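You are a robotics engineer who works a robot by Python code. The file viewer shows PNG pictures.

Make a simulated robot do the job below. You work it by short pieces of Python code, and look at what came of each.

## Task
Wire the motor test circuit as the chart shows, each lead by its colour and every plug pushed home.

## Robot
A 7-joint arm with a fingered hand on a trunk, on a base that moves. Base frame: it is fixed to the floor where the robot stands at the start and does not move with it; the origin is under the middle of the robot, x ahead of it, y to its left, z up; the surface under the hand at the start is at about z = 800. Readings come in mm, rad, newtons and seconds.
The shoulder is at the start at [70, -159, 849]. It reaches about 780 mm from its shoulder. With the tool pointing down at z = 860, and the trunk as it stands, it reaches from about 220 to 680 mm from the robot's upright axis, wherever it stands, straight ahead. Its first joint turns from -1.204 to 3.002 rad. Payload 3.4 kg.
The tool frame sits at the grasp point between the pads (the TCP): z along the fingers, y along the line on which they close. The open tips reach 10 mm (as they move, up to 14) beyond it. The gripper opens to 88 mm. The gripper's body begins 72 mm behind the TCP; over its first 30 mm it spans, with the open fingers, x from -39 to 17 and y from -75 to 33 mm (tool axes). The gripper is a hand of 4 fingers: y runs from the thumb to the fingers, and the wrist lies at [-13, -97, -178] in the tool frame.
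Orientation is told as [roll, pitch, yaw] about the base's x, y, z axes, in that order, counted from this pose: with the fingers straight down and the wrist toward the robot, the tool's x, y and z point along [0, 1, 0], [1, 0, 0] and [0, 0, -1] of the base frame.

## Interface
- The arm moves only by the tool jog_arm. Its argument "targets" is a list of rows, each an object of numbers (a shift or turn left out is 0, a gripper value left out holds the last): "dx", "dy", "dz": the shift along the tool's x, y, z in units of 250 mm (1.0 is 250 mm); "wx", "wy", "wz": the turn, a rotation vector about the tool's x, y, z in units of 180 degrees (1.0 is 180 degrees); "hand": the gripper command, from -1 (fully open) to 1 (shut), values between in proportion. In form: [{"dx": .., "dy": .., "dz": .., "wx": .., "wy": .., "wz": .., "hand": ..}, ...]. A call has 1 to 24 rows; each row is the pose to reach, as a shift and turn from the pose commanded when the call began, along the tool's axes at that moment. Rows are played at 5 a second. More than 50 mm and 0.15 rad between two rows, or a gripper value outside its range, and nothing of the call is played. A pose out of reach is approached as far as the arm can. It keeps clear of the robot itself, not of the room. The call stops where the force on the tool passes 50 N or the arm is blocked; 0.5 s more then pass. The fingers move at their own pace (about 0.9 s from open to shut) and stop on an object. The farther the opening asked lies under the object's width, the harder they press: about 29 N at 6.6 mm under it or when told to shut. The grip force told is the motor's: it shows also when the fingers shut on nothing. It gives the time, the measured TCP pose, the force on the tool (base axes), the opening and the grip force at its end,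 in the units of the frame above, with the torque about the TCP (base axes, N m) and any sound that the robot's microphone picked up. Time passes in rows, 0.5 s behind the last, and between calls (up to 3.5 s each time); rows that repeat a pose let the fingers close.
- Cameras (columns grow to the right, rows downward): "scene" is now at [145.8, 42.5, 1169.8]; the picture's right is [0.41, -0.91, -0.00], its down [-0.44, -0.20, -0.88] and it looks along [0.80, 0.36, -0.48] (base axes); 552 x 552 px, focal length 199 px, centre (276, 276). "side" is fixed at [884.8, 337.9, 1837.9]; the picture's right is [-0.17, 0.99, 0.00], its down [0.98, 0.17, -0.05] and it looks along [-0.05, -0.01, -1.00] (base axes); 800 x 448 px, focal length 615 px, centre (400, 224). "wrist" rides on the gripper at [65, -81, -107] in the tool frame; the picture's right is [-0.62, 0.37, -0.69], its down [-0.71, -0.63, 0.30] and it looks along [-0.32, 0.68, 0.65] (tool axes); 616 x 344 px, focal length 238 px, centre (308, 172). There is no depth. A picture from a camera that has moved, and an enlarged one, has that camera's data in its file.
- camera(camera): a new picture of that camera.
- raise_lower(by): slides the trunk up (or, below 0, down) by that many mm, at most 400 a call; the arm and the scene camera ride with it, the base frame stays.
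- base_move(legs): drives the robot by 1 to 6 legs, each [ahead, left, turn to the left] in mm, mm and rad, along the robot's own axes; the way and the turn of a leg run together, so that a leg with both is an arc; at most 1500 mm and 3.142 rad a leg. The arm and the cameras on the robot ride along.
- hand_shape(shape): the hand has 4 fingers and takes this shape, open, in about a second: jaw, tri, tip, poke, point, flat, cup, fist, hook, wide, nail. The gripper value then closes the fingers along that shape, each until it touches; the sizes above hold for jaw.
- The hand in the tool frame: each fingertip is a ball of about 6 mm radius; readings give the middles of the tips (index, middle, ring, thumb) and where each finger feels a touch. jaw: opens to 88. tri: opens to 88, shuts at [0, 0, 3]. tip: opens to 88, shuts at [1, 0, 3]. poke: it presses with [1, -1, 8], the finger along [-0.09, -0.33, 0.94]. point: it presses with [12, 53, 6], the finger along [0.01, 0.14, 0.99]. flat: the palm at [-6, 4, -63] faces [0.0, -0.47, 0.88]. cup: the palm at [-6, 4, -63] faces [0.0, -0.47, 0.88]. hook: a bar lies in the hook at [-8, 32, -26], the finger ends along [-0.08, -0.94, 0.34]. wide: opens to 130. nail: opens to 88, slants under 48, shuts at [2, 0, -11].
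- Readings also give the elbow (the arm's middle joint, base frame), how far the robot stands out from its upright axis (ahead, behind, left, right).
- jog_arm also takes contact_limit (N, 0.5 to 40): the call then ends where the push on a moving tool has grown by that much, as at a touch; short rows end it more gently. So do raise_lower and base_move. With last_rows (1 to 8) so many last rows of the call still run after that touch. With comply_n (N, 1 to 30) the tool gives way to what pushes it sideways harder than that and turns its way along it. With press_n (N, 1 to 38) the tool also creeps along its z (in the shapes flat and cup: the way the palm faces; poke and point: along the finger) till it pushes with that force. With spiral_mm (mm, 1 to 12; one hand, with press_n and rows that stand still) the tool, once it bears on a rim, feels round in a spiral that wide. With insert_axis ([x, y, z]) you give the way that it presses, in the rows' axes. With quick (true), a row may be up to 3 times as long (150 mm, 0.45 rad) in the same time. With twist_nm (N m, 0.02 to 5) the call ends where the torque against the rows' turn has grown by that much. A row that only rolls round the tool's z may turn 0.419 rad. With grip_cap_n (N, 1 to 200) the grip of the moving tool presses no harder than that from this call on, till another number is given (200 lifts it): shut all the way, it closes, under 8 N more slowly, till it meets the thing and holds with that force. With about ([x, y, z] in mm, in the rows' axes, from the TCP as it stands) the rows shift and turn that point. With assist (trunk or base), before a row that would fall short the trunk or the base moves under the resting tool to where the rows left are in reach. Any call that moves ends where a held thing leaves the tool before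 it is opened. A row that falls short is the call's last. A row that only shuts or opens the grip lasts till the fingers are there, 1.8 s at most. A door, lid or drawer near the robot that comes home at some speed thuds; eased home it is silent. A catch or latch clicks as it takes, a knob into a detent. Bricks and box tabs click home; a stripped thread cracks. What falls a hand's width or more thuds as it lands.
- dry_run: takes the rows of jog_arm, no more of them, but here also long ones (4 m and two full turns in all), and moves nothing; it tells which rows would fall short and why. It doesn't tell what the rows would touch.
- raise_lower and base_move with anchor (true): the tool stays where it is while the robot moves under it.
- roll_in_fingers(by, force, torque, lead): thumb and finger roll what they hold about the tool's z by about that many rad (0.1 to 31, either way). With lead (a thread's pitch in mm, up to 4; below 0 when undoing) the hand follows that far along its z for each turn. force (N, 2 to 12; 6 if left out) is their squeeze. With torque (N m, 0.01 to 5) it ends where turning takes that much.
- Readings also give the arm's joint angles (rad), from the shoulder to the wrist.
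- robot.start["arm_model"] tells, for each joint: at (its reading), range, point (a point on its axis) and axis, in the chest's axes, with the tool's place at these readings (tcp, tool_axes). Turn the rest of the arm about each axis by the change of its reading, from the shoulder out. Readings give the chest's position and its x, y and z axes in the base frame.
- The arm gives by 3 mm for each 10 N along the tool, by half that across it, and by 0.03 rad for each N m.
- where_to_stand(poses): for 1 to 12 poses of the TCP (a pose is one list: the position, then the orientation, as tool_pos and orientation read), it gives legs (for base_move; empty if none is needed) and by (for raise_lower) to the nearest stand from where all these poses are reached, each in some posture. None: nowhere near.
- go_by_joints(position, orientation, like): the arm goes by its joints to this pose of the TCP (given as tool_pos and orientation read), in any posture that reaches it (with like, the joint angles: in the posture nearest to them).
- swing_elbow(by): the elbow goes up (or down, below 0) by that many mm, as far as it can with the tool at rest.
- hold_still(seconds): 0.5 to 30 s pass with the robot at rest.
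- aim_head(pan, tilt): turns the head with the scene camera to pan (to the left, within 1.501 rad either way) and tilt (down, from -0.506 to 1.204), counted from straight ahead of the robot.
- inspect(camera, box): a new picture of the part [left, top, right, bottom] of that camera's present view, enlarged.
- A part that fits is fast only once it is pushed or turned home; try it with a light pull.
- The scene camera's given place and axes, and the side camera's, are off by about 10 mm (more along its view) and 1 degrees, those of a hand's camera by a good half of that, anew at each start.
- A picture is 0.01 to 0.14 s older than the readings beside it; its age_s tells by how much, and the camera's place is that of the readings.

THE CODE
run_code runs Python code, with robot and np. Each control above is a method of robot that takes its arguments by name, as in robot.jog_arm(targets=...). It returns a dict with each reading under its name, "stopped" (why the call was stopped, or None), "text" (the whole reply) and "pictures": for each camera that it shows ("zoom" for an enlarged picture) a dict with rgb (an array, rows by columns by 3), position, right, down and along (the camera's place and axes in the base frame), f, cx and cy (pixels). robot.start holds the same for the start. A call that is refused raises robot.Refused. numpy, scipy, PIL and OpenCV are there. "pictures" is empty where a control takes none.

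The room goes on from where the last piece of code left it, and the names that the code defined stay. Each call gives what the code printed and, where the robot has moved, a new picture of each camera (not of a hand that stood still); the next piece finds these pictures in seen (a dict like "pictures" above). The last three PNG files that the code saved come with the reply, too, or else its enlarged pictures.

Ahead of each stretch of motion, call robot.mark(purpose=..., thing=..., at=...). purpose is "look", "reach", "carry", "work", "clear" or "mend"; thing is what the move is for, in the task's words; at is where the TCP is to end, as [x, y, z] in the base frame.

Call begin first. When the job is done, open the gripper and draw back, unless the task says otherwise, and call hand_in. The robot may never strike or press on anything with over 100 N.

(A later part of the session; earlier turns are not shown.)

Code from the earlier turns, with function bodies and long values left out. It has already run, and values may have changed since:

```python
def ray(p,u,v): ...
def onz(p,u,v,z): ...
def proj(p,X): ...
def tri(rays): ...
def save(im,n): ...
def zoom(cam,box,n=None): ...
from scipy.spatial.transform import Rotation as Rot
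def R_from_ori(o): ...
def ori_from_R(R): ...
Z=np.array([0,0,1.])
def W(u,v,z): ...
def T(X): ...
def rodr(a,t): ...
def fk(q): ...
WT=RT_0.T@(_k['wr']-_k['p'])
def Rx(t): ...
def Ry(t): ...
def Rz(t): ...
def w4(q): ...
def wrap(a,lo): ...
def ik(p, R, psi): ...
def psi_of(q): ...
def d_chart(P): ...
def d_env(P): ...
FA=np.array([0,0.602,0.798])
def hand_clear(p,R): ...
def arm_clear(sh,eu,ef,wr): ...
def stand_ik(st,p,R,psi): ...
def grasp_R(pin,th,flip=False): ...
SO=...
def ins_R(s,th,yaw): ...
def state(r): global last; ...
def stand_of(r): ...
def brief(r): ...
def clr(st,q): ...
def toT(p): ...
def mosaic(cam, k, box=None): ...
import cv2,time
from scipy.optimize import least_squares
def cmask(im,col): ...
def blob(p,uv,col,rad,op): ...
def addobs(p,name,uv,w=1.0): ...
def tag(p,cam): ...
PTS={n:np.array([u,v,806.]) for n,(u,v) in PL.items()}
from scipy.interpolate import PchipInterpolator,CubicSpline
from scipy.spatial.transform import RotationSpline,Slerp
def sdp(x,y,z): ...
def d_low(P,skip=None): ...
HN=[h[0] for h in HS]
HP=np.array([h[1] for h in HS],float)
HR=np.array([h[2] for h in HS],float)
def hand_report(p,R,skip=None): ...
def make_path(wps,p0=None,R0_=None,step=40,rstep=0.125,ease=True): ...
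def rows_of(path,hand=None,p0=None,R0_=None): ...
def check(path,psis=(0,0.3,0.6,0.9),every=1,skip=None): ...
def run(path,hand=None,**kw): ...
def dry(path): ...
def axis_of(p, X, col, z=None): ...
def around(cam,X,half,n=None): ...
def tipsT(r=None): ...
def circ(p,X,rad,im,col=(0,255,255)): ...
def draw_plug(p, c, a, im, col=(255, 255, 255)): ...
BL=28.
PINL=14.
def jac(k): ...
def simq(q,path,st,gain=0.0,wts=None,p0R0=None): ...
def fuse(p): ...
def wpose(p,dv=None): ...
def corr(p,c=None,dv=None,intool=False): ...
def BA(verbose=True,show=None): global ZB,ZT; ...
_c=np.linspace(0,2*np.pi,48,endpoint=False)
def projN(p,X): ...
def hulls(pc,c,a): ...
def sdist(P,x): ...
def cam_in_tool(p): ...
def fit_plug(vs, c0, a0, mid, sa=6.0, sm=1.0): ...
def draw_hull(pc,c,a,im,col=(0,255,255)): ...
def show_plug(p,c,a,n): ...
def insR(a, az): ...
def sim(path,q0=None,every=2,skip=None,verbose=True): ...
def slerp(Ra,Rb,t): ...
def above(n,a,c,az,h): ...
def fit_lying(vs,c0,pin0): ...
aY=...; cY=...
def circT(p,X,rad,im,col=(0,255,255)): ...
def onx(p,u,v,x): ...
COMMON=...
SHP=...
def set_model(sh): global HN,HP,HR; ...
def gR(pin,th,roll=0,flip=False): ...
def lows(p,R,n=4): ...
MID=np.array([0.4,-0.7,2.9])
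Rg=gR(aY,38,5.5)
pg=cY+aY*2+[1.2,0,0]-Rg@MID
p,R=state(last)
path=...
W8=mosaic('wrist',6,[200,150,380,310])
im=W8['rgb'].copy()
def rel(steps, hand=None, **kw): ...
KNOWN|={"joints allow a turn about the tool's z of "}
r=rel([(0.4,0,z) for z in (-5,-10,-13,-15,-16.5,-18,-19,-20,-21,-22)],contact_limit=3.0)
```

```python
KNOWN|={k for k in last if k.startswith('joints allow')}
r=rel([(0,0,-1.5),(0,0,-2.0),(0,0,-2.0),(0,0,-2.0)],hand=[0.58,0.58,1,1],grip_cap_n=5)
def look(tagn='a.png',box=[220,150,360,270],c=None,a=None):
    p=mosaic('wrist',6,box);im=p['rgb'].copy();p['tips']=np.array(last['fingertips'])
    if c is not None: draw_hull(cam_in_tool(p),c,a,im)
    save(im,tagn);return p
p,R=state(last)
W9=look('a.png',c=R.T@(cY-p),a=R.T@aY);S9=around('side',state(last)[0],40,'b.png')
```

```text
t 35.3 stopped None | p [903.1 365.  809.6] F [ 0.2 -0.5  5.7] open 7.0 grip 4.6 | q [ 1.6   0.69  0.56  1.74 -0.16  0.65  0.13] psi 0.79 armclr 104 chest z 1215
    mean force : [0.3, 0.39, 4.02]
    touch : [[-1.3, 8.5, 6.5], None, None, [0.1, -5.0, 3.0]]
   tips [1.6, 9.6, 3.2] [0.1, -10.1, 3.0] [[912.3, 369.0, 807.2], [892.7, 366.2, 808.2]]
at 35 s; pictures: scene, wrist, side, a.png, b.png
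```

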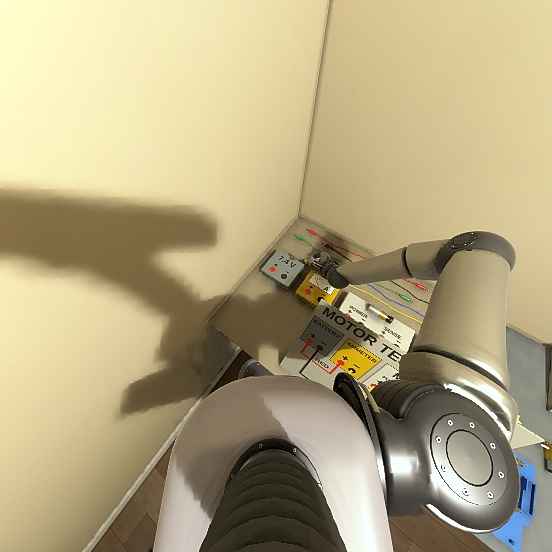

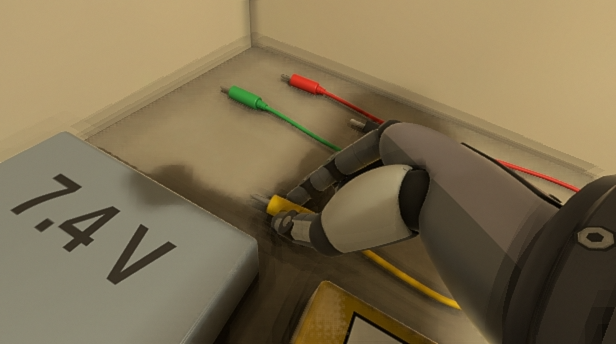

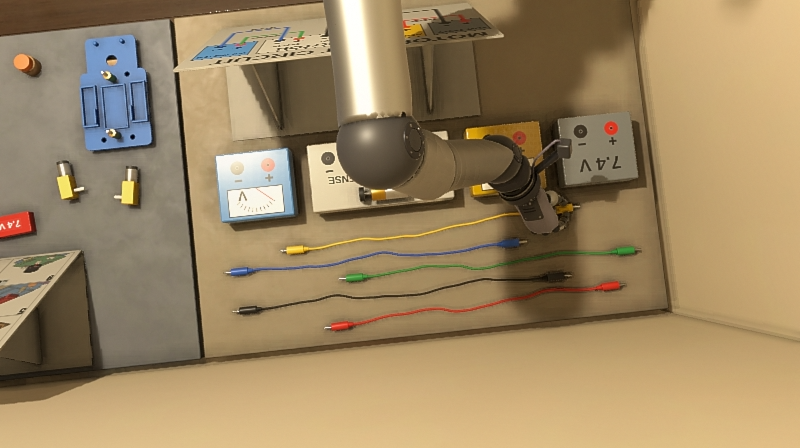

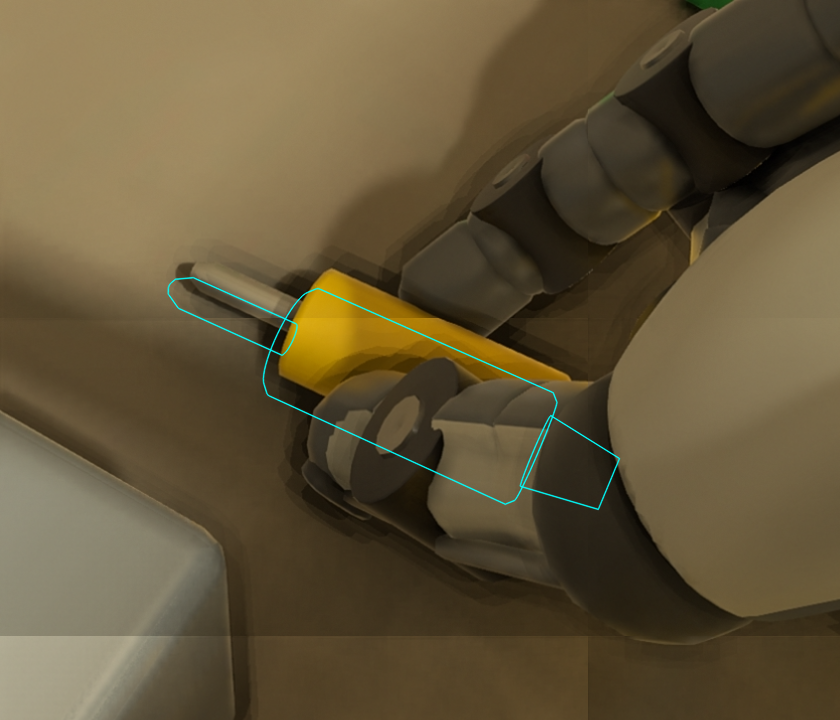

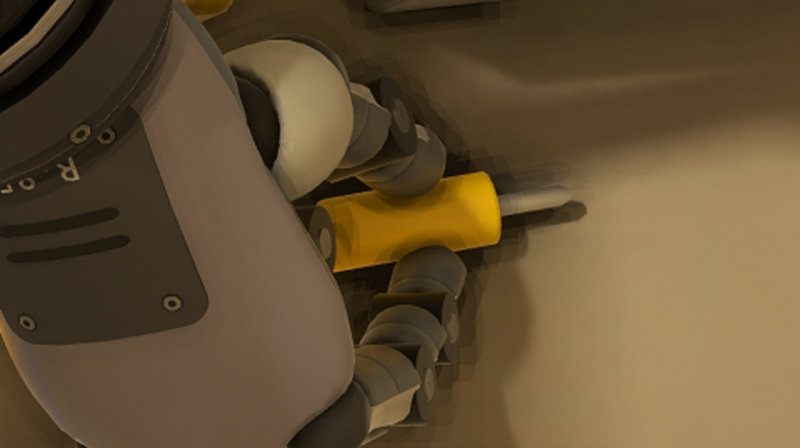

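```python
robot.mark(purpose='carry',thing='yellow lead, to ammeter minus',at=list(W(785,248,858)))
r=rel([(1,0,3),(4,0,7),(9,0,13),(14,0,20),(17,0,27),(18,0,30)],hand=1)
p,R=W9['tool']
W10=look('a.png',c=R.T@(cY-p),a=R.T@aY);S10=around('side',state(last)[0],40,'b.png')
```

```text
t 36.9 stopped None | p [921.4 365.3 838.6] F [-0.4  0.5  0. ] open 4.7 grip 3.1 | q [ 1.71  0.7   0.52  1.77 -0.09  0.59  0.09] psi 0.77 armclr 114 chest z 1214
    touch : [[-1.3, 6.8, 5.6], None, None, [-1.1, -5.0, 4.5]]
   tips [0.0, 10.8, 4.0] [0.1, -10.1, 3.0] [[931.6, 368.6, 834.4], [911.0, 366.5, 837.3]]
at 37 s; pictures: scene, wrist, side, a.png, b.png
```

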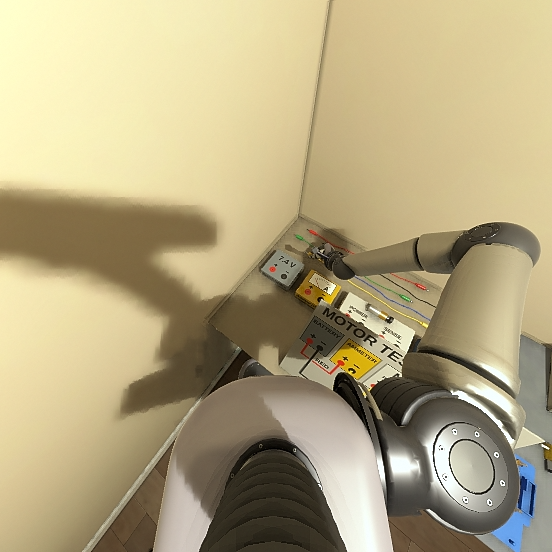

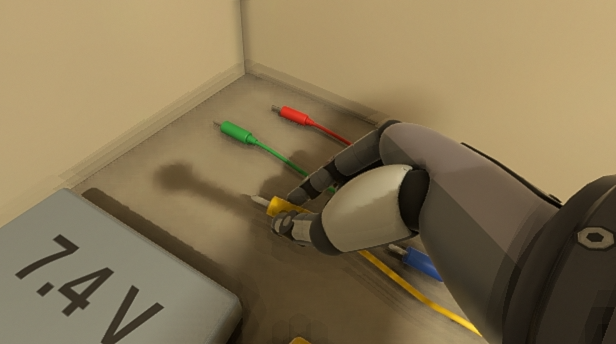

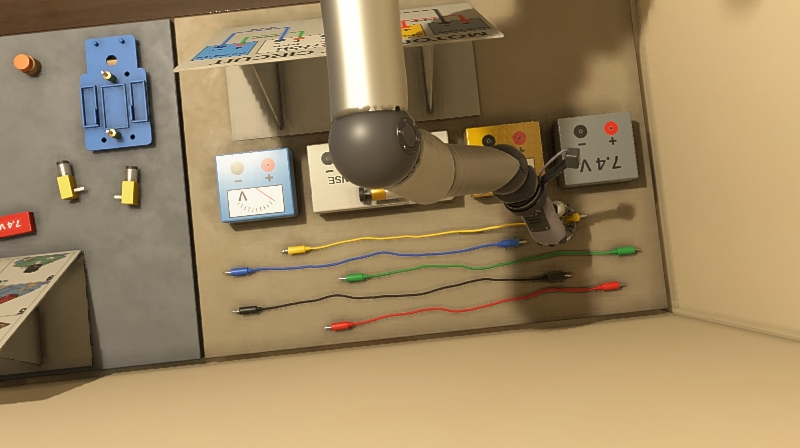

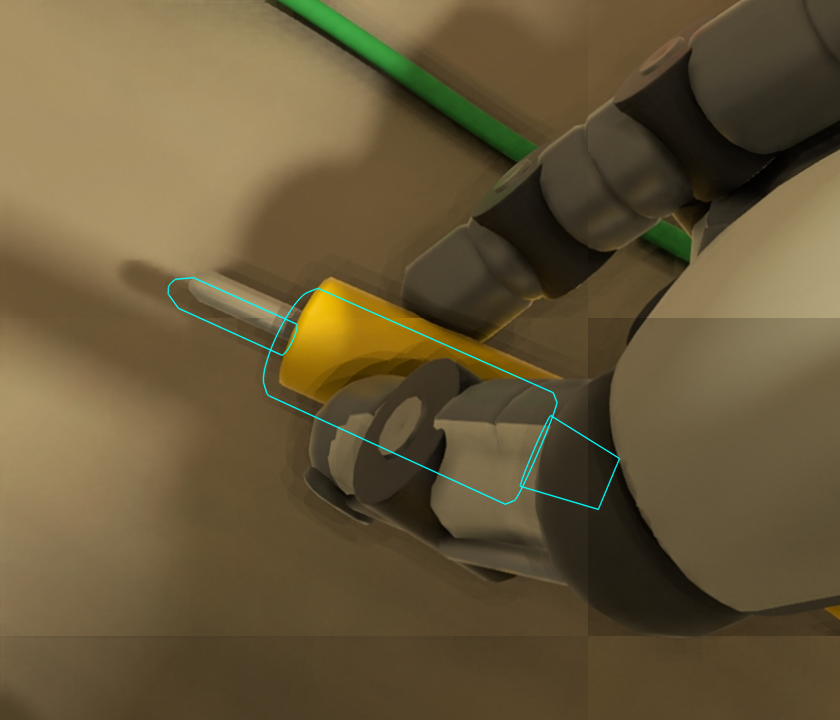

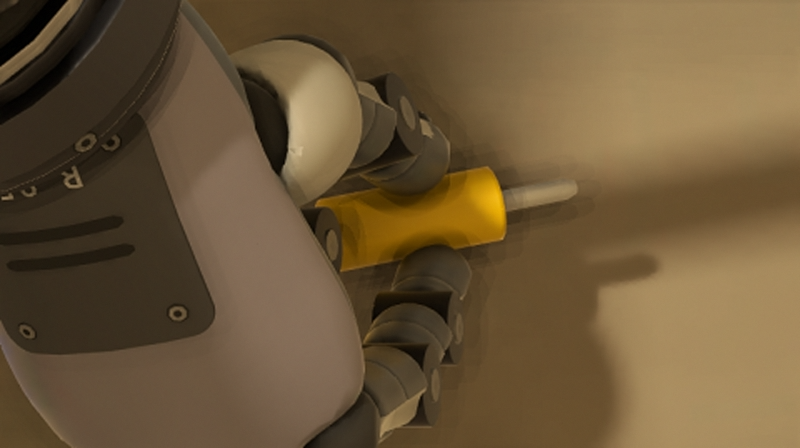

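```python
ft=np.array(last['fingertips']);mid=(ft[0]+ft[3])/2;p,R=W9['tool']
pk=dict(b=[(345,283),(400,307),(540,370),(290,388),(318,401),(300,315),(283,355),(315,292)],p=[(189,285),(215,272),(295,308),(205,302),(278,335)])
pkS=dict(b=[(455,171),(485,167),(335,196),(485,243),(350,270),(504,200),(506,225)],p=[(577,188),(530,184),(535,202)])
cH,aH=fit_plug([(W10,pk),(S10,pkS)],mid,R.T@aY,mid,sm=2.5);d=cH-mid;print(mid,'off axis',(d-aH*(d@aH)).round(2),'along',d@aH)
show_plug(W10,cH,aH,'a.png');show_plug(S10,cH,aH,'b.png')
p,R=state(last)
for az in (60,50,40):
    pe,Re=above('Am',aH,cH,az,25);print(az,lows(*above('Am',aH,cH,az,-14)))
    path=make_path([(p+Z*20+[0,-3,0],slerp(R,Re,0.06)),(p*0.7+pe*0.3+Z*60,slerp(R,Re,0.35)),(pe+Z*25+[15,5,0],slerp(R,Re,0.88)),(pe,Re)],rstep=0.11,step=30)
    sim(path,verbose=False)
```

```text
c [-1.96 -0.37  2.89] a [ 0.799 -0.015  0.601] tip [20.41 -0.79 19.73] sd [0.42 0.74 1.06] [1.1 0.6] rms 0.78 change 1.4 deg
[0.05 0.35 3.5 ] off axis [-0.44 -0.75  0.57] along -1.9649451749991032
60 [('cam', np.float64(9.0)), ('DIP', np.float64(11.2)), ('thIP', np.float64(14.0)), ('PIP', np.float64(21.7))]
n 20 min arm 97 env 101 low 31 lim 0.00 | max err 62.7 dq 0.51 end [ 1.79 -0.37 -0.23  1.31 -0.06 -1.51  1.63] psi -0.34 arm 97 env 101 wrist low 47 cam
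50 [('DIP', np.float64(11.2)), ('thIP', np.float64(14.0)), ('cam', np.float64(18.5)), ('PIP', np.float64(21.7))]
n 20 min arm 114 env 109 low 31 lim 0.00 | max err 55.2 dq 0.49 end [ 1.76 -0.34 -0.31  1.28  0.08 -1.56  1.64] psi -0.40 arm 114 env 109 DIP low 50 DIP
40 [('DIP', np.float64(11.2)), ('thIP', np.float64(14.0)), ('PIP', np.float64(21.7)), ('thpp', np.float64(23.5))]
n 21 min arm 117 env 104 low 31 lim 0.00 | max err 46.1 dq 0.42 end [ 1.74 -0.3  -0.37  1.26  0.21 -1.61  1.66] psi -0.46 arm 123 env 104 DIP low 50 DIP
at 37 s; pictures: a.png, b.png
```

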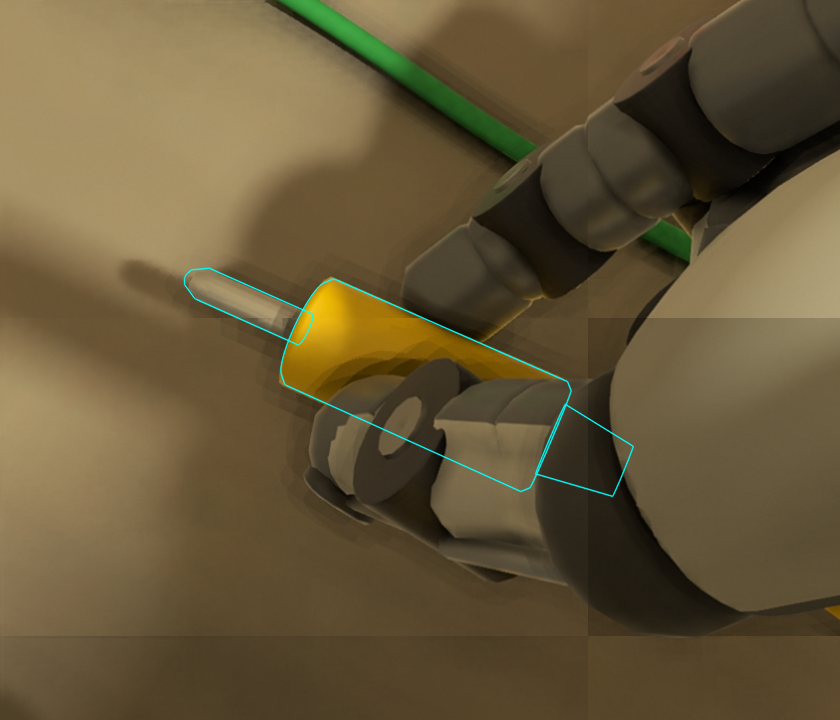

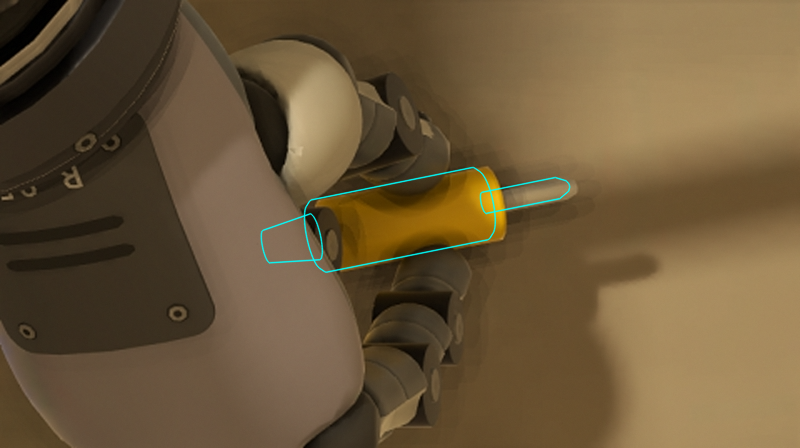

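```python
def goal_q(p,R,psi,q0,sign=1):
    x=[a[0] for a in stand_ik(stand_of(last),p,R,psi) if a[0][5]*sign>0]
    return min(x,key=lambda q:np.abs(q-q0).sum()) if x else None
def resample(P,Q,step,rstep,ease=True):
    ds=np.maximum(np.linalg.norm(np.diff(P,axis=0),axis=1)/step,(Q[:-1].inv()*Q[1:]).magnitude()/rstep);L=np.r_[0,np.cumsum(ds+1e-9)]
    n=int(np.ceil(L[-1]))+2;w=np.ones(n);w[0]=0.45;w[-1]=0.3
    if n>=5: w[-2]=0.65
    tt=np.clip(np.cumsum(w)/w.sum()*L[-1],0,L[-1]);sl=Slerp(L,Q)
    return [(np.array([np.interp(t,L,P[:,i]) for i in range(3)]),sl(t).as_matrix()) for t in tt]
def jpath(pts,Re,psi=0.6,sign=1,t0=0.08,t1=0.92,step=35,rstep=0.125,start=None,qg=None,tk=None):
    # position through pts; orientation as a straight line of the joints would give it
    p0,R0_,q0=start if start else (*state(last),np.array(last['joint angles']))
    st=stand_of(last);Rb=Rz(st[2])
    if qg is None: qg=goal_q(pts[-1],Re,psi,q0,sign)
    if qg is None: return None
    Ps=np.array([p0]+list(pts),float)
    s=np.r_[0,np.cumsum(np.linalg.norm(np.diff(Ps,axis=0),axis=1))];s/=s[-1]
    if tk is not None: s=np.r_[0,tk]
    ss=np.linspace(0,1,200);P=PchipInterpolator(s,Ps)(ss)
    x=np.clip((ss-t0)/(t1-t0),0,1);x=0.5*x+0.5*x*x*(3-2*x)
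    E0=Rot.from_matrix((Rb@fk(q0)['R']).T@R0_).as_rotvec();E1=Rot.from_matrix((Rb@fk(qg)['R']).T@Re).as_rotvec()
    Q=Rot.from_matrix([Rb@fk(q0+(qg-q0)*t)['R']@Rot.from_rotvec(E0*(1-t)+E1*t).as_matrix() for t in x])
    return resample(P,Q,step,rstep)
p,R=state(last)
for az in (55,45):
    pe,Re=above('Am',aH,cH,az,25)
    path=jpath([p+Z*35+[-3,-5,0],p*0.55+pe*0.45+Z*55,pe+Z*22+[12,5,0],pe],Re,rstep=0.12)
    qs=sim(path,every=3);print([(R_@aH).round(2).tolist() for _,R_ in path[::4]])
```

```text
0 [921. 364. 854.] [ 1.77  0.72  0.49  1.81 -0.06  0.58  0.07] psi 0.77 arm 117 env 126 PIP low 34 thIP lim 0.70 err 0.0 dq 0.00
3 [908. 351. 892.] [ 1.96  0.54  0.43  2.02  0.44  0.95 -0.  ] psi 0.71 arm 70 env 74 wrist low 59 thIP lim 0.50 err 0.1 dq 0.17
6 [886. 334. 910.] [ 2.    0.37  0.53  2.03  0.95  1.21 -0.08] psi 0.70 arm 60 env 66 wrist low 73 thIP lim 0.48 err 0.1 dq 0.17
9 [865. 317. 919.] [ 1.98  0.28  0.63  1.9   1.4   1.39 -0.25] psi 0.73 arm 93 env 85 cam low 80 thIP lim 0.62 err 0.1 dq 0.13
12 [846. 301. 919.] [ 1.9   0.25  0.69  1.69  1.72  1.56 -0.45] psi 0.77 arm 83 env 79 cam low 79 thIP lim 0.44 err 0.1 dq 0.09
15 [826. 280. 919.] [ 1.81  0.28  0.72  1.5   1.95  1.72 -0.64] psi 0.81 arm 76 env 80 wrist low 78 DIP lim 0.28 err 0.1 dq 0.07
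18 [804. 260. 918.] [ 1.7   0.34  0.75  1.36  2.13  1.86 -0.82] psi 0.85 arm 91 env 95 wrist low 74 DIP lim 0.15 err 0.1 dq 0.06
21 [785. 250. 895.] [ 1.61  0.36  0.76  1.29  2.19  1.87 -0.89] psi 0.87 arm 105 env 109 wrist low 49 cam lim 0.14 err 0.0 dq 0.02
n 22 min arm 56 env 61 low 34 lim 0.11 | max err 0.1 dq 0.17 end [ 1.61  0.36  0.76  1.29  2.19  1.87 -0.89] psi 0.87 arm 105 env 109 wrist low 49 cam
[[-0.09, 1.0, 0.02], [0.29, 0.94, -0.19], [0.56, 0.69, -0.46], [0.58, 0.35, -0.74], [0.33, 0.08, -0.94], [0.0, 0.0, -1.0]]
0 [921. 364. 854.] [ 1.77  0.72  0.49  1.81 -0.06  0.58  0.07] psi 0.77 arm 117 env 126 PIP low 34 thIP lim 0.70 err 0.0 dq 0.00
3 [910. 352. 890.] [1.95 0.55 0.44 2.01 0.43 0.94 0.01] psi 0.71 arm 72 env 77 wrist low 58 thIP lim 0.51 err 0.1 dq 0.17
6 [889. 336. 909.] [ 1.99  0.39  0.53  2.03  0.94  1.19 -0.05] psi 0.72 arm 61 env 68 wrist low 72 thIP lim 0.49 err 0.1 dq 0.17
9 [868. 320. 918.] [ 1.97  0.3   0.64  1.9   1.38  1.38 -0.18] psi 0.75 arm 94 env 88 cam low 80 thIP lim 0.62 err 0.1 dq 0.14
12 [851. 305. 919.] [ 1.9   0.28  0.7   1.69  1.71  1.55 -0.36] psi 0.79 arm 85 env 81 cam low 79 DIP lim 0.46 err 0.1 dq 0.10
15 [832. 285. 919.] [ 1.81  0.31  0.74  1.5   1.95  1.7  -0.52] psi 0.84 arm 78 env 82 wrist low 78 DIP lim 0.30 err 0.1 dq 0.07
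18 [811. 265. 918.] [ 1.71  0.38  0.77  1.36  2.14  1.83 -0.68] psi 0.88 arm 97 env 101 wrist low 75 DIP lim 0.18 err 0.1 dq 0.06
21 [789. 251. 904.] [ 1.6   0.44  0.8   1.27  2.26  1.88 -0.81] psi 0.91 arm 104 env 112 DIP low 59 DIP lim 0.12 err 0.0 dq 0.04
22 [785. 250. 895.] [ 1.58  0.43  0.79  1.27  2.26  1.87 -0.8 ] psi 0.91 arm 102 env 106 DIP low 50 DIP lim 0.14 err 0.0 dq 0.02
n 23 min arm 58 env 63 low 34 lim 0.11 | max err 0.1 dq 0.17 end [ 1.58  0.43  0.79  1.27  2.26  1.87 -0.8 ] psi 0.91 arm 102 env 106 DIP low 50 DIP
[[-0.09, 1.0, 0.02], [0.3, 0.94, -0.16], [0.59, 0.69, -0.42], [0.64, 0.35, -0.68], [0.42, 0.08, -0.9], [0.03, -0.0, -1.0]]
at 37 s; pictures: none, as the robot has not moved
```

```python
AZ=50;pe,Re=above('Am',aH,cH,AZ,25)
path=jpath([p+Z*35+[0,-5,0],p*0.55+pe*0.45+Z*55+[5,0,0],pe+Z*22+[12,5,0],pe],Re,rstep=0.12,psi=0.5)
qs=sim(path,verbose=False);t=robot.dry_run(targets=rows_of(path[:24]))['text'];print(t)
if 'every row is in reach' in t:
    r=run(path,hand=1.0);print(r['fingertips'])
    W11=mosaic('wrist',6,[130,130,360,290]); im=W11['rgb'].copy();draw_hull(cam_in_tool(W11),cH,aH,im)
    for n in SO: circ(W11,PTS[n],2.5,im)
    save(im,'a.png');S11=around('side',state(last)[0],50,'b.png');C11=around('scene',state(last)[0],46,'c.png')
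```

```text
n 23 min arm 63 env 68 low 34 lim 0.12 | max err 0.1 dq 0.17 end [ 1.61  0.38  0.74  1.28  2.25  1.85 -0.86] psi 0.85 arm 105 env 109 DIP low 50 DIP
every row is in reach
fingertips at the last pose, as now bent (base frame): [[692.0, 440.0, 893.0], [715.0, 470.0, 928.0], [711.0, 470.0, 942.0], [682.0, 459.0, 893.0]]
t 42.1 stopped None | p [782.9 250.6 895.5] F [-1.2  0.   0.7] open 4.3 grip 3.6 | q [ 1.64  0.35  0.68  1.28  2.3   1.82 -0.88] psi 0.79 armclr 109 chest z 1214
    touch : [[0.5, 6.4, 5.1], None, None, [-0.6, -5.4, 3.4]]
[[0.8, 10.2, 3.5], [-7.0, -3.0, -44.8], [-21.5, -4.8, -52.1], [0.0, -8.6, 3.1]]
Traceback (most recent call last):
  File "code40", line 7, in <module>
    for n in SO: circ(W11,PTS[n],2.5,im)
                 ~~~~^^^^^^^^^^^^^^^^^^^
  File "code23", line 5, in circ
    cv2.circle(im,(int((uv[0]-.5)*16),int((uv[1]-.5)*16)),int(rr*16),col,1,cv2.LINE_AA,4)
    ~~~~~~~~~~^^^^^^^^^^^^^^^^^^^^^^^^^^^^^^^^^^^^^^^^^^^^^^^^^^^^^^^^^^^^^^^^^^^^^^^^^^^
cv2.error: OpenCV(4.12.0) /io/opencv/modules/imgproc/src/drawing.cpp:1912: error: (-215:Assertion failed) radius >= 0 && thickness <= MAX_THICKNESS && 0 <= shift && shift <= XY_SHIFT in function 'circle'
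at 42 s; pictures: scene, wrist, side, 230_zoom.png, 231_zoom.png, 232_zoom.png
```

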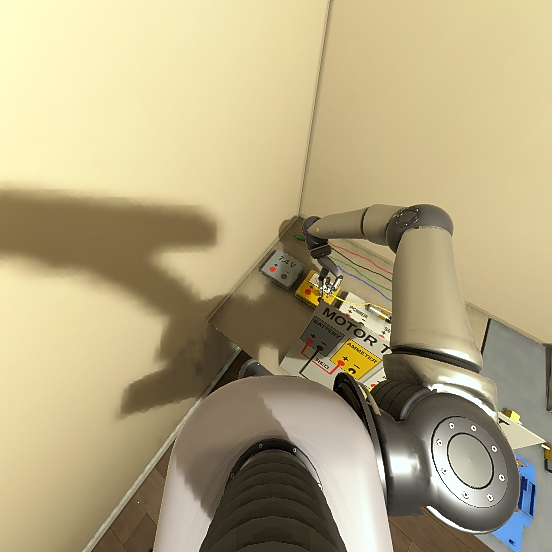

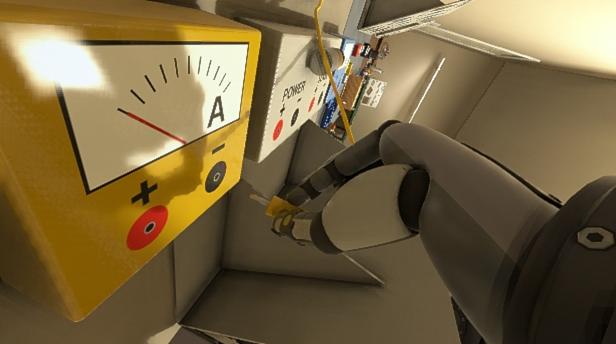

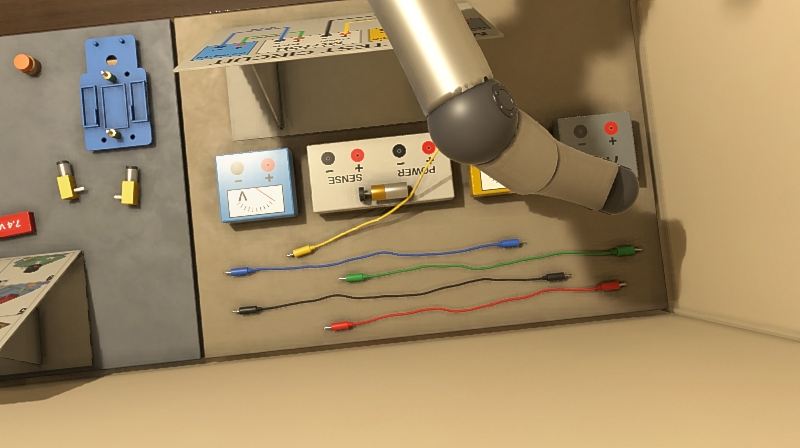

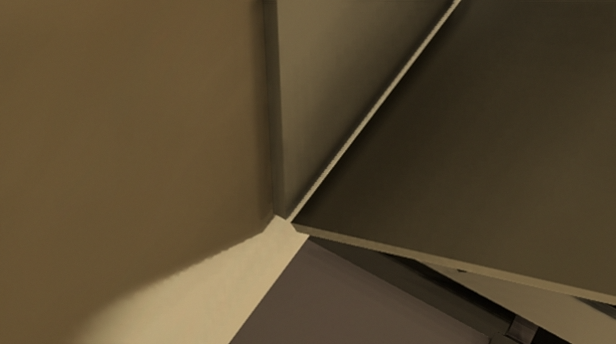

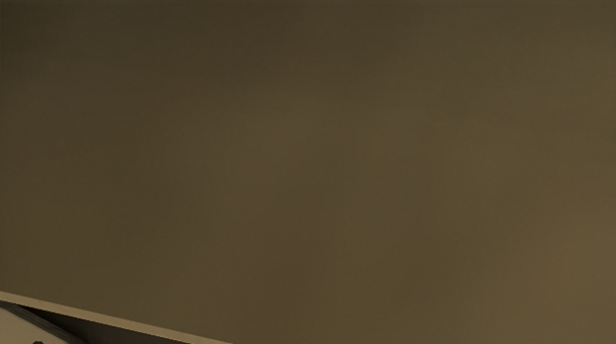

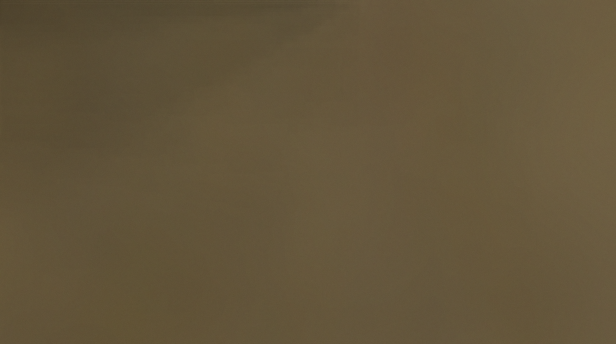

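```python
def circ(p,X,rad,im,col=(0,255,255)):
    pc=corr(p);d=(X-pc['position'])@pc['along']
    if d<20: return
    uv=proj(pc,X);rr=rad*p['f']/d
    if np.abs(uv).max()<5000: cv2.circle(im,(int((uv[0]-.5)*16),int((uv[1]-.5)*16)),int(rr*16),col,1,cv2.LINE_AA,4)
def ringz(p,X,rad,im,col=(0,255,255)):
    pc=corr(p)
    if (X-pc['position'])@pc['along']<30: return
    P=projN(pc,X+rad*np.c_[np.cos(_c),np.sin(_c),0*_c])
    if np.abs(P).max()<5000: cv2.polylines(im,[((P-.5)*16).astype(np.int32)],True,col,1,cv2.LINE_AA,4)
W11=mosaic('wrist',6,[115,90,335,265]); im=W11['rgb'].copy();draw_hull(cam_in_tool(W11),cH,aH,im)
for n in SO: ringz(W11,PTS[n],11,im);ringz(W11,PTS[n],2.5,im)
save(im,'a.png');C11=around('scene',state(last)[0]-Z*15,30,'c.png');im=C11['rgb'].copy();draw_hull(cam_in_tool(C11),cH,aH,im)
for n in SO: ringz(C11,PTS[n],11,im)
save(im,'c.png')
```

```text
at 42 s; pictures: a.png, c.png
```

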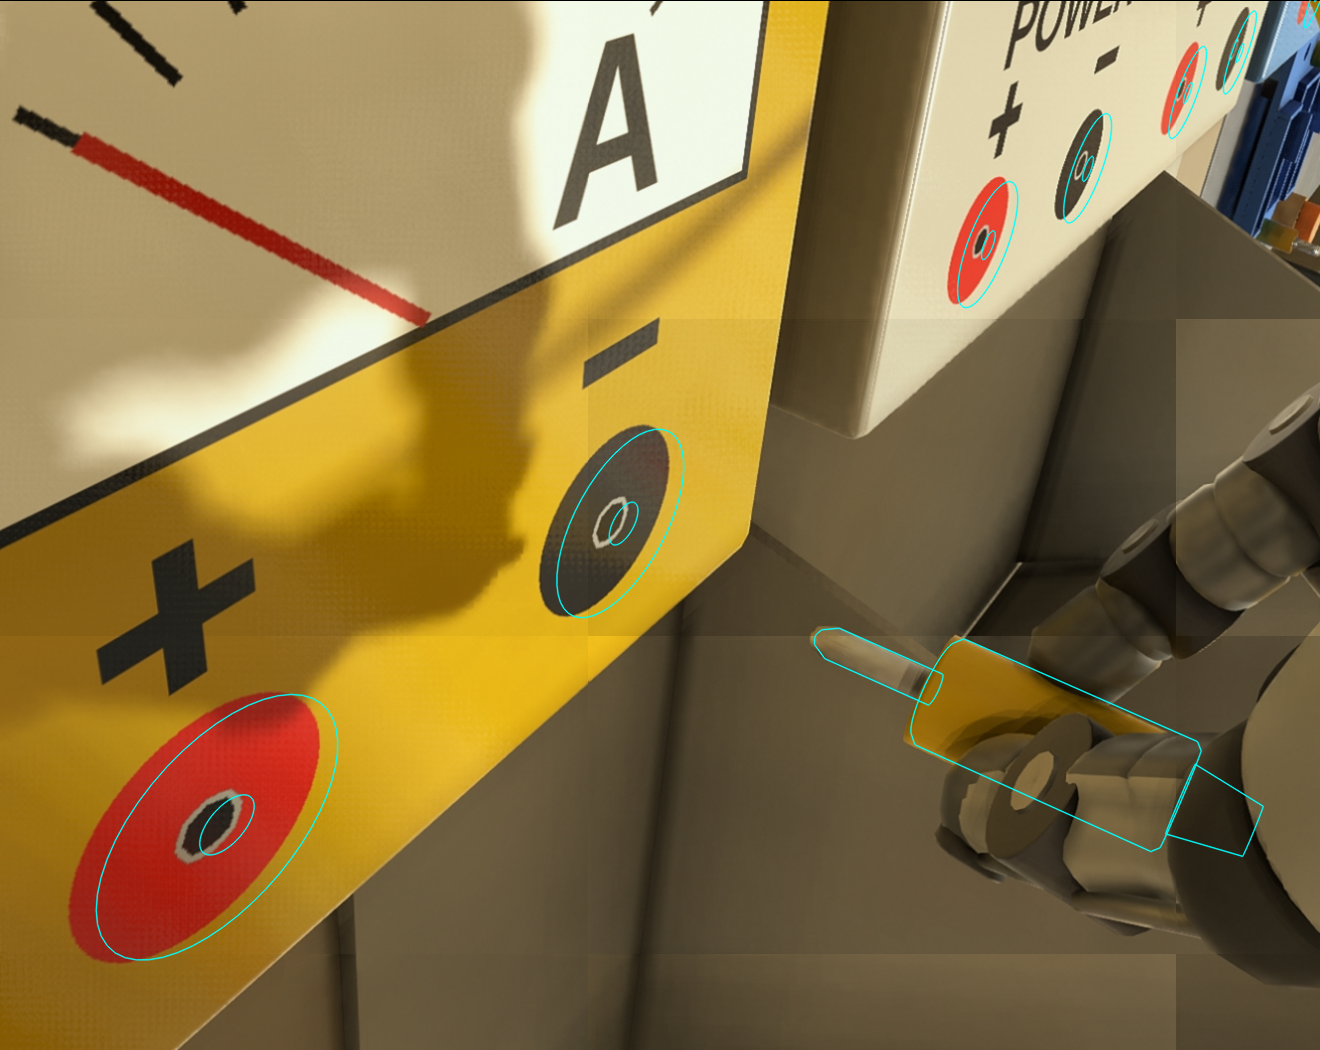

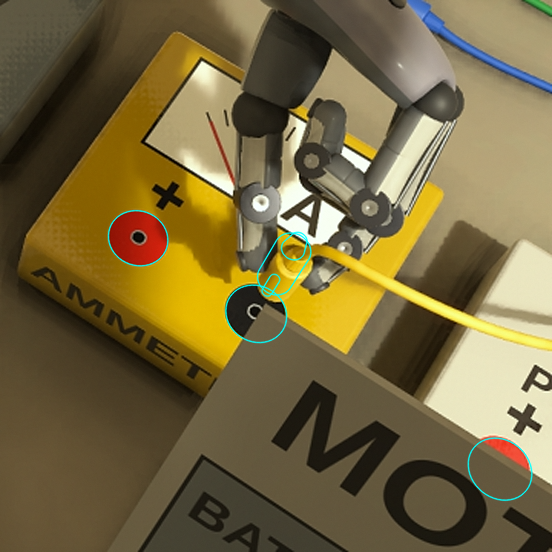

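```python
for n,uv in dict(Ap=(208.5,826.5),Am=(609.7,522),Pp=(981.3,241),Pm=(1081.3,165.3),Sp=(1181.3,88),Sm=(1233,49)).items(): addobs(W11,n,uv,0.8)
addobs(C11,'Ap',(138.5,237.3),0.5);addobs(C11,'Am',(255.3,311.8),0.4)
BA(show=list(SO))
ft=np.array(last['fingertips']);mid=(ft[0]+ft[3])/2
pk=dict(b=[(965,639),(1030,667),(1150,721),(915,744),(950,762),(932,664),(912,710),(906,735)],p=[(810,636),(835,627),(915,665),(830,656),(905,692)])
cH,aH=fit_plug([(W11,pk)],cH,aH,mid,sm=0.8,sa=2.5)
def report(p,n,c,a):
    pt,Rt=wpose(p);tip=pt+Rt@(c+a*(BL/2+PINL));print('pin tip - socket',(tip-PTS[n]).round(2),'axis',(Rt@a).round(3));return tip-PTS[n],Rt@a
d,ax=report(W11,'Am',cH,aH)
im=W11['rgb'].copy();draw_hull(cam_in_tool(W11),cH,aH,im)
for n in SO: ringz(W11,PTS[n],11,im);ringz(W11,PTS[n],2.5,im)
save(im,'a.png')
def big(p,k=2):
    q=dict(p);q['rgb']=cv2.resize(p['rgb'],None,fx=k,fy=k,interpolation=cv2.INTER_CUBIC)
    for a in('f','cx','cy'): q[a]=p[a]*k
    return q
def show_world(p,pw,c,a,n,k=1):
    p=big(p,k);pt,Rt=wpose(pw);im=p['rgb'].copy();draw_hull(corr(p),pt+Rt@c,Rt@a,im)
    for s in SO: ringz(p,PTS[s],11,im);ringz(p,PTS[s],2.5,im)
    save(im,n)
C11b=around('scene',state(last)[0]-Z*22,16);show_world(C11b,W11,cH,aH,'b.png');save(C11b['rgb'],'c.png')
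```

```text
scene [-0.42  0.26 -0.17] [ 1.3 -2.9 11.1] +- [0.16 0.08 0.06] [1.4 2.2 1. ]
side [-0.43  0.07  0.43] [-2.4 -1.2  4.1] +- [0.23 0.21 0.08] [3.6 4.  2. ]
wrist [ 0.32  0.28 -0.27] [4.7 5.1 1. ] +- [0.1  0.1  0.12] [0.6 0.6 0.7]
table z 800.3 +- 0.6 box z 840.9 +- 0.7
Vm [ 780.4 -160.6  840.9] [0.9 1.2 0.8]
Vp [ 780.7 -110.8  840.9] [0.9 1.1 0.8]
Sm [781.  -12.6 840.8] [0.7 0.9 0.7]
Sp [781.2  35.3 840.8] [0.7 0.8 0.7]
Pm [781.4 103.5 841. ] [0.6 0.7 0.7]
Pp [781.6 151.5 841. ] [0.6 0.7 0.7]
Am [781.9 249.7 840.9] [0.6 0.6 0.7]
Ap [782.1 300.  841. ] [0.6 0.5 0.7]
Bm [782.5 399.7 840.9] [0.6 0.6 0.7]
Bp [782.7 450.  840.9] [0.6 0.6 0.7]
view [ 546.  -61. 1392.] [-0.02  0.02 -0.01] [-0.1 -0.1 -0. ]
view [927. 363. 846.] [ 0.02 -0.02  0.  ] [0.1 0.5 0.7]
view [928. 361. 811.] [-0.02 -0.    0.01] [-0.4 -0.6 -0.8]
view [783. 251. 895.] [-0.07  0.   -0.02] [-0.  -0.2  0.2]
  resid scene k2 [1.4 1.9]
  resid scene g2 [ 4.1 -1.2]
  resid wrist chTR [0.4 1.5]
c [-1.48 -0.56  2.73] a [ 0.805 -0.016  0.593] tip [21.06 -1.01 19.33] sd [0.32 0.6  0.84] [1.  0.7] rms 1.02 change 0.6 deg
pin tip - socket [-1.77  1.1  25.37] axis [ 0.007  0.003 -1.   ]
at 42 s; pictures: a.png, b.png, c.png
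```

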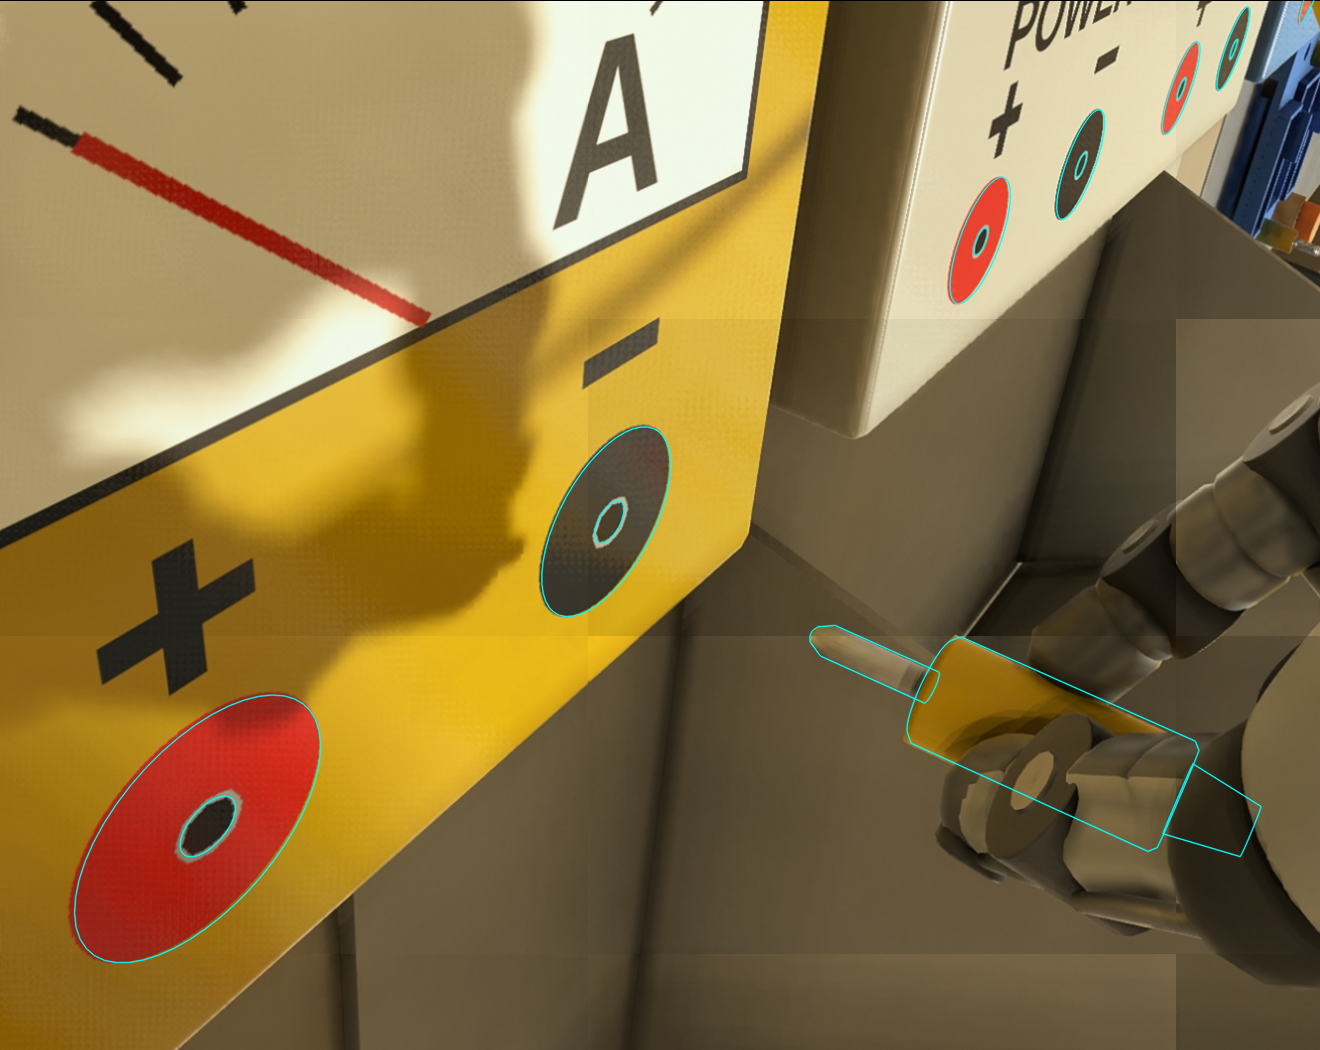

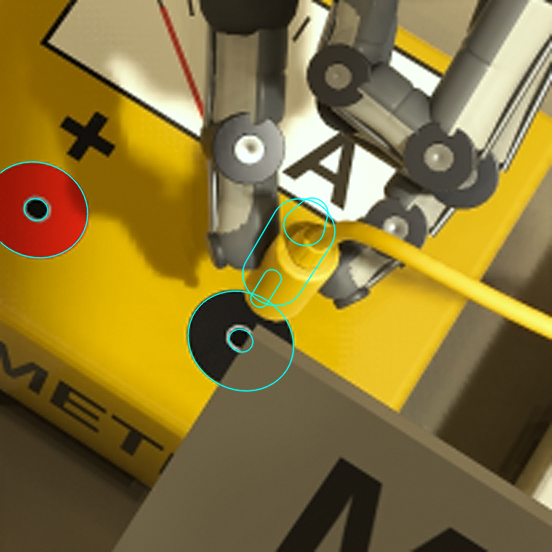

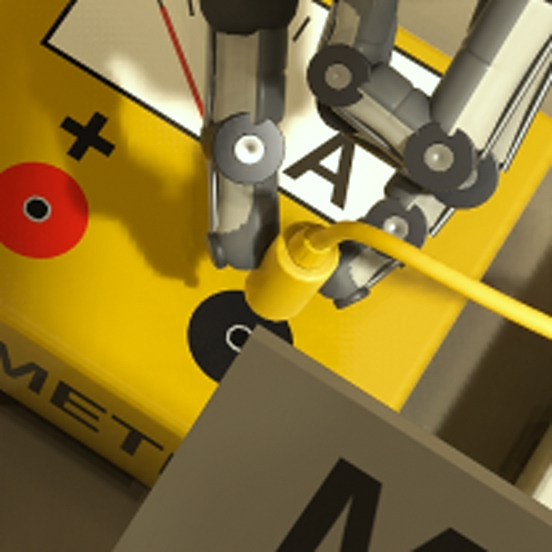

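```python
def as_tool_view(p,pw,anchors):
    # another camera's picture, shifted onto the given sockets, with the tool pose of the wrist view
    q=dict(p);q['tool']=wpose(pw);pc=corr(p)
    if anchors:
        e=np.mean([np.array(uv)-proj(pc,PTS[n]) for n,uv in anchors.items()],0);q['cx']=p['cx']+e[0];q['cy']=p['cy']+e[1];print('anchor shift',e.round(1))
    q['exact']=True;return q
def fit_plug(vs,c0,a0,mid,sa=6.,sm=1.0):
    a0=np.array(a0,float)/np.linalg.norm(a0);e1=np.cross(a0,[0,1,0.]);e1/=np.linalg.norm(e1);e2=np.cross(a0,e1)
    cs=[cam_in_tool(v[0]) for v in vs]
    def un(x): a=a0+e1*x[3]+e2*x[4];return c0+x[:3],a/np.linalg.norm(a)
    def res(x):
        c,a=un(x);o=[]
        for i,((p,pk),pc) in enumerate(zip(vs,cs)):
            off=x[5+3*i:8+3*i];H=hulls(pc,c+off,a);o+=list(off/(0.05 if p['cam']=='wrist' else 0.3 if p.get('exact') else 1.0))
            for k,L in pk.items(): o+=[sdist(H[k],np.array(u,float))/2. for u in L]
        d=mid-c;d=d-a*(d@a);o+=list(d/sm)+list(np.degrees(x[3:5])/sa)
        return np.array(o)
    s=least_squares(res,np.zeros(5+3*len(vs)),x_scale=np.r_[1,1,1,.05,.05,np.ones(3*len(vs))],loss='soft_l1')
    c,a=un(s.x);C=np.linalg.pinv(s.jac.T@s.jac);d=c-mid
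    print('c',c.round(2),'a',a.round(3),'tip',(c+a*(BL/2+PINL)).round(2),'sd',np.sqrt(np.diag(C))[:3].round(2),np.degrees(np.sqrt(np.diag(C))[3:5]).round(1),'rms %.2f'%np.sqrt((s.fun**2).mean()),'change %.1f deg'%np.degrees(np.arccos(np.clip(a@a0,-1,1))),'off pinch',(d-a*(d@a)).round(1))
    return c,a
BR=6.2
Cv=as_tool_view(C11b,W11,dict(Ap=(36.5,208.5),Am=(238.5,338)))
pkC=dict(b=[(246,291),(250,308),(263,319),(280,321),(297,314),(312,296),(327,277),(337,255),(262,260),(275,240),(290,225)])
cH,aH=fit_plug([(W11,pk),(Cv,pkC)],cH,aH,mid,sm=3,sa=4);d,ax=report(W11,'Am',cH,aH)
p=big(Cv,2);im=p['rgb'].copy();draw_hull(cam_in_tool(p),cH,aH,im)
for i in range(4): circT(p,ft[i],5.5,im,(255,0,255))
save(im,'b.png');im=W11['rgb'].copy();draw_hull(cam_in_tool(W11),cH,aH,im)
for i in (0,3): circT(W11,ft[i],5.5,im,(255,0,255))
save(cv2.resize(im[520:920,750:1300],None,fx=2,fy=2,interpolation=cv2.INTER_CUBIC),'a.png')
```

```text
anchor shift [-1.  -1.9]
c [-2.72  1.54  5.96] a [ 0.833 -0.042  0.551] tip [20.61  0.36 21.4 ] sd [0.17 0.23 0.32] [1.  0.6] rms 0.72 change 3.2 deg off pinch [-2.2  0.7  3.3]
pin tip - socket [-3.33 -0.7  24.51] axis [ 0.05   0.04  -0.998]
at 42 s; pictures: b.png, a.png
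```

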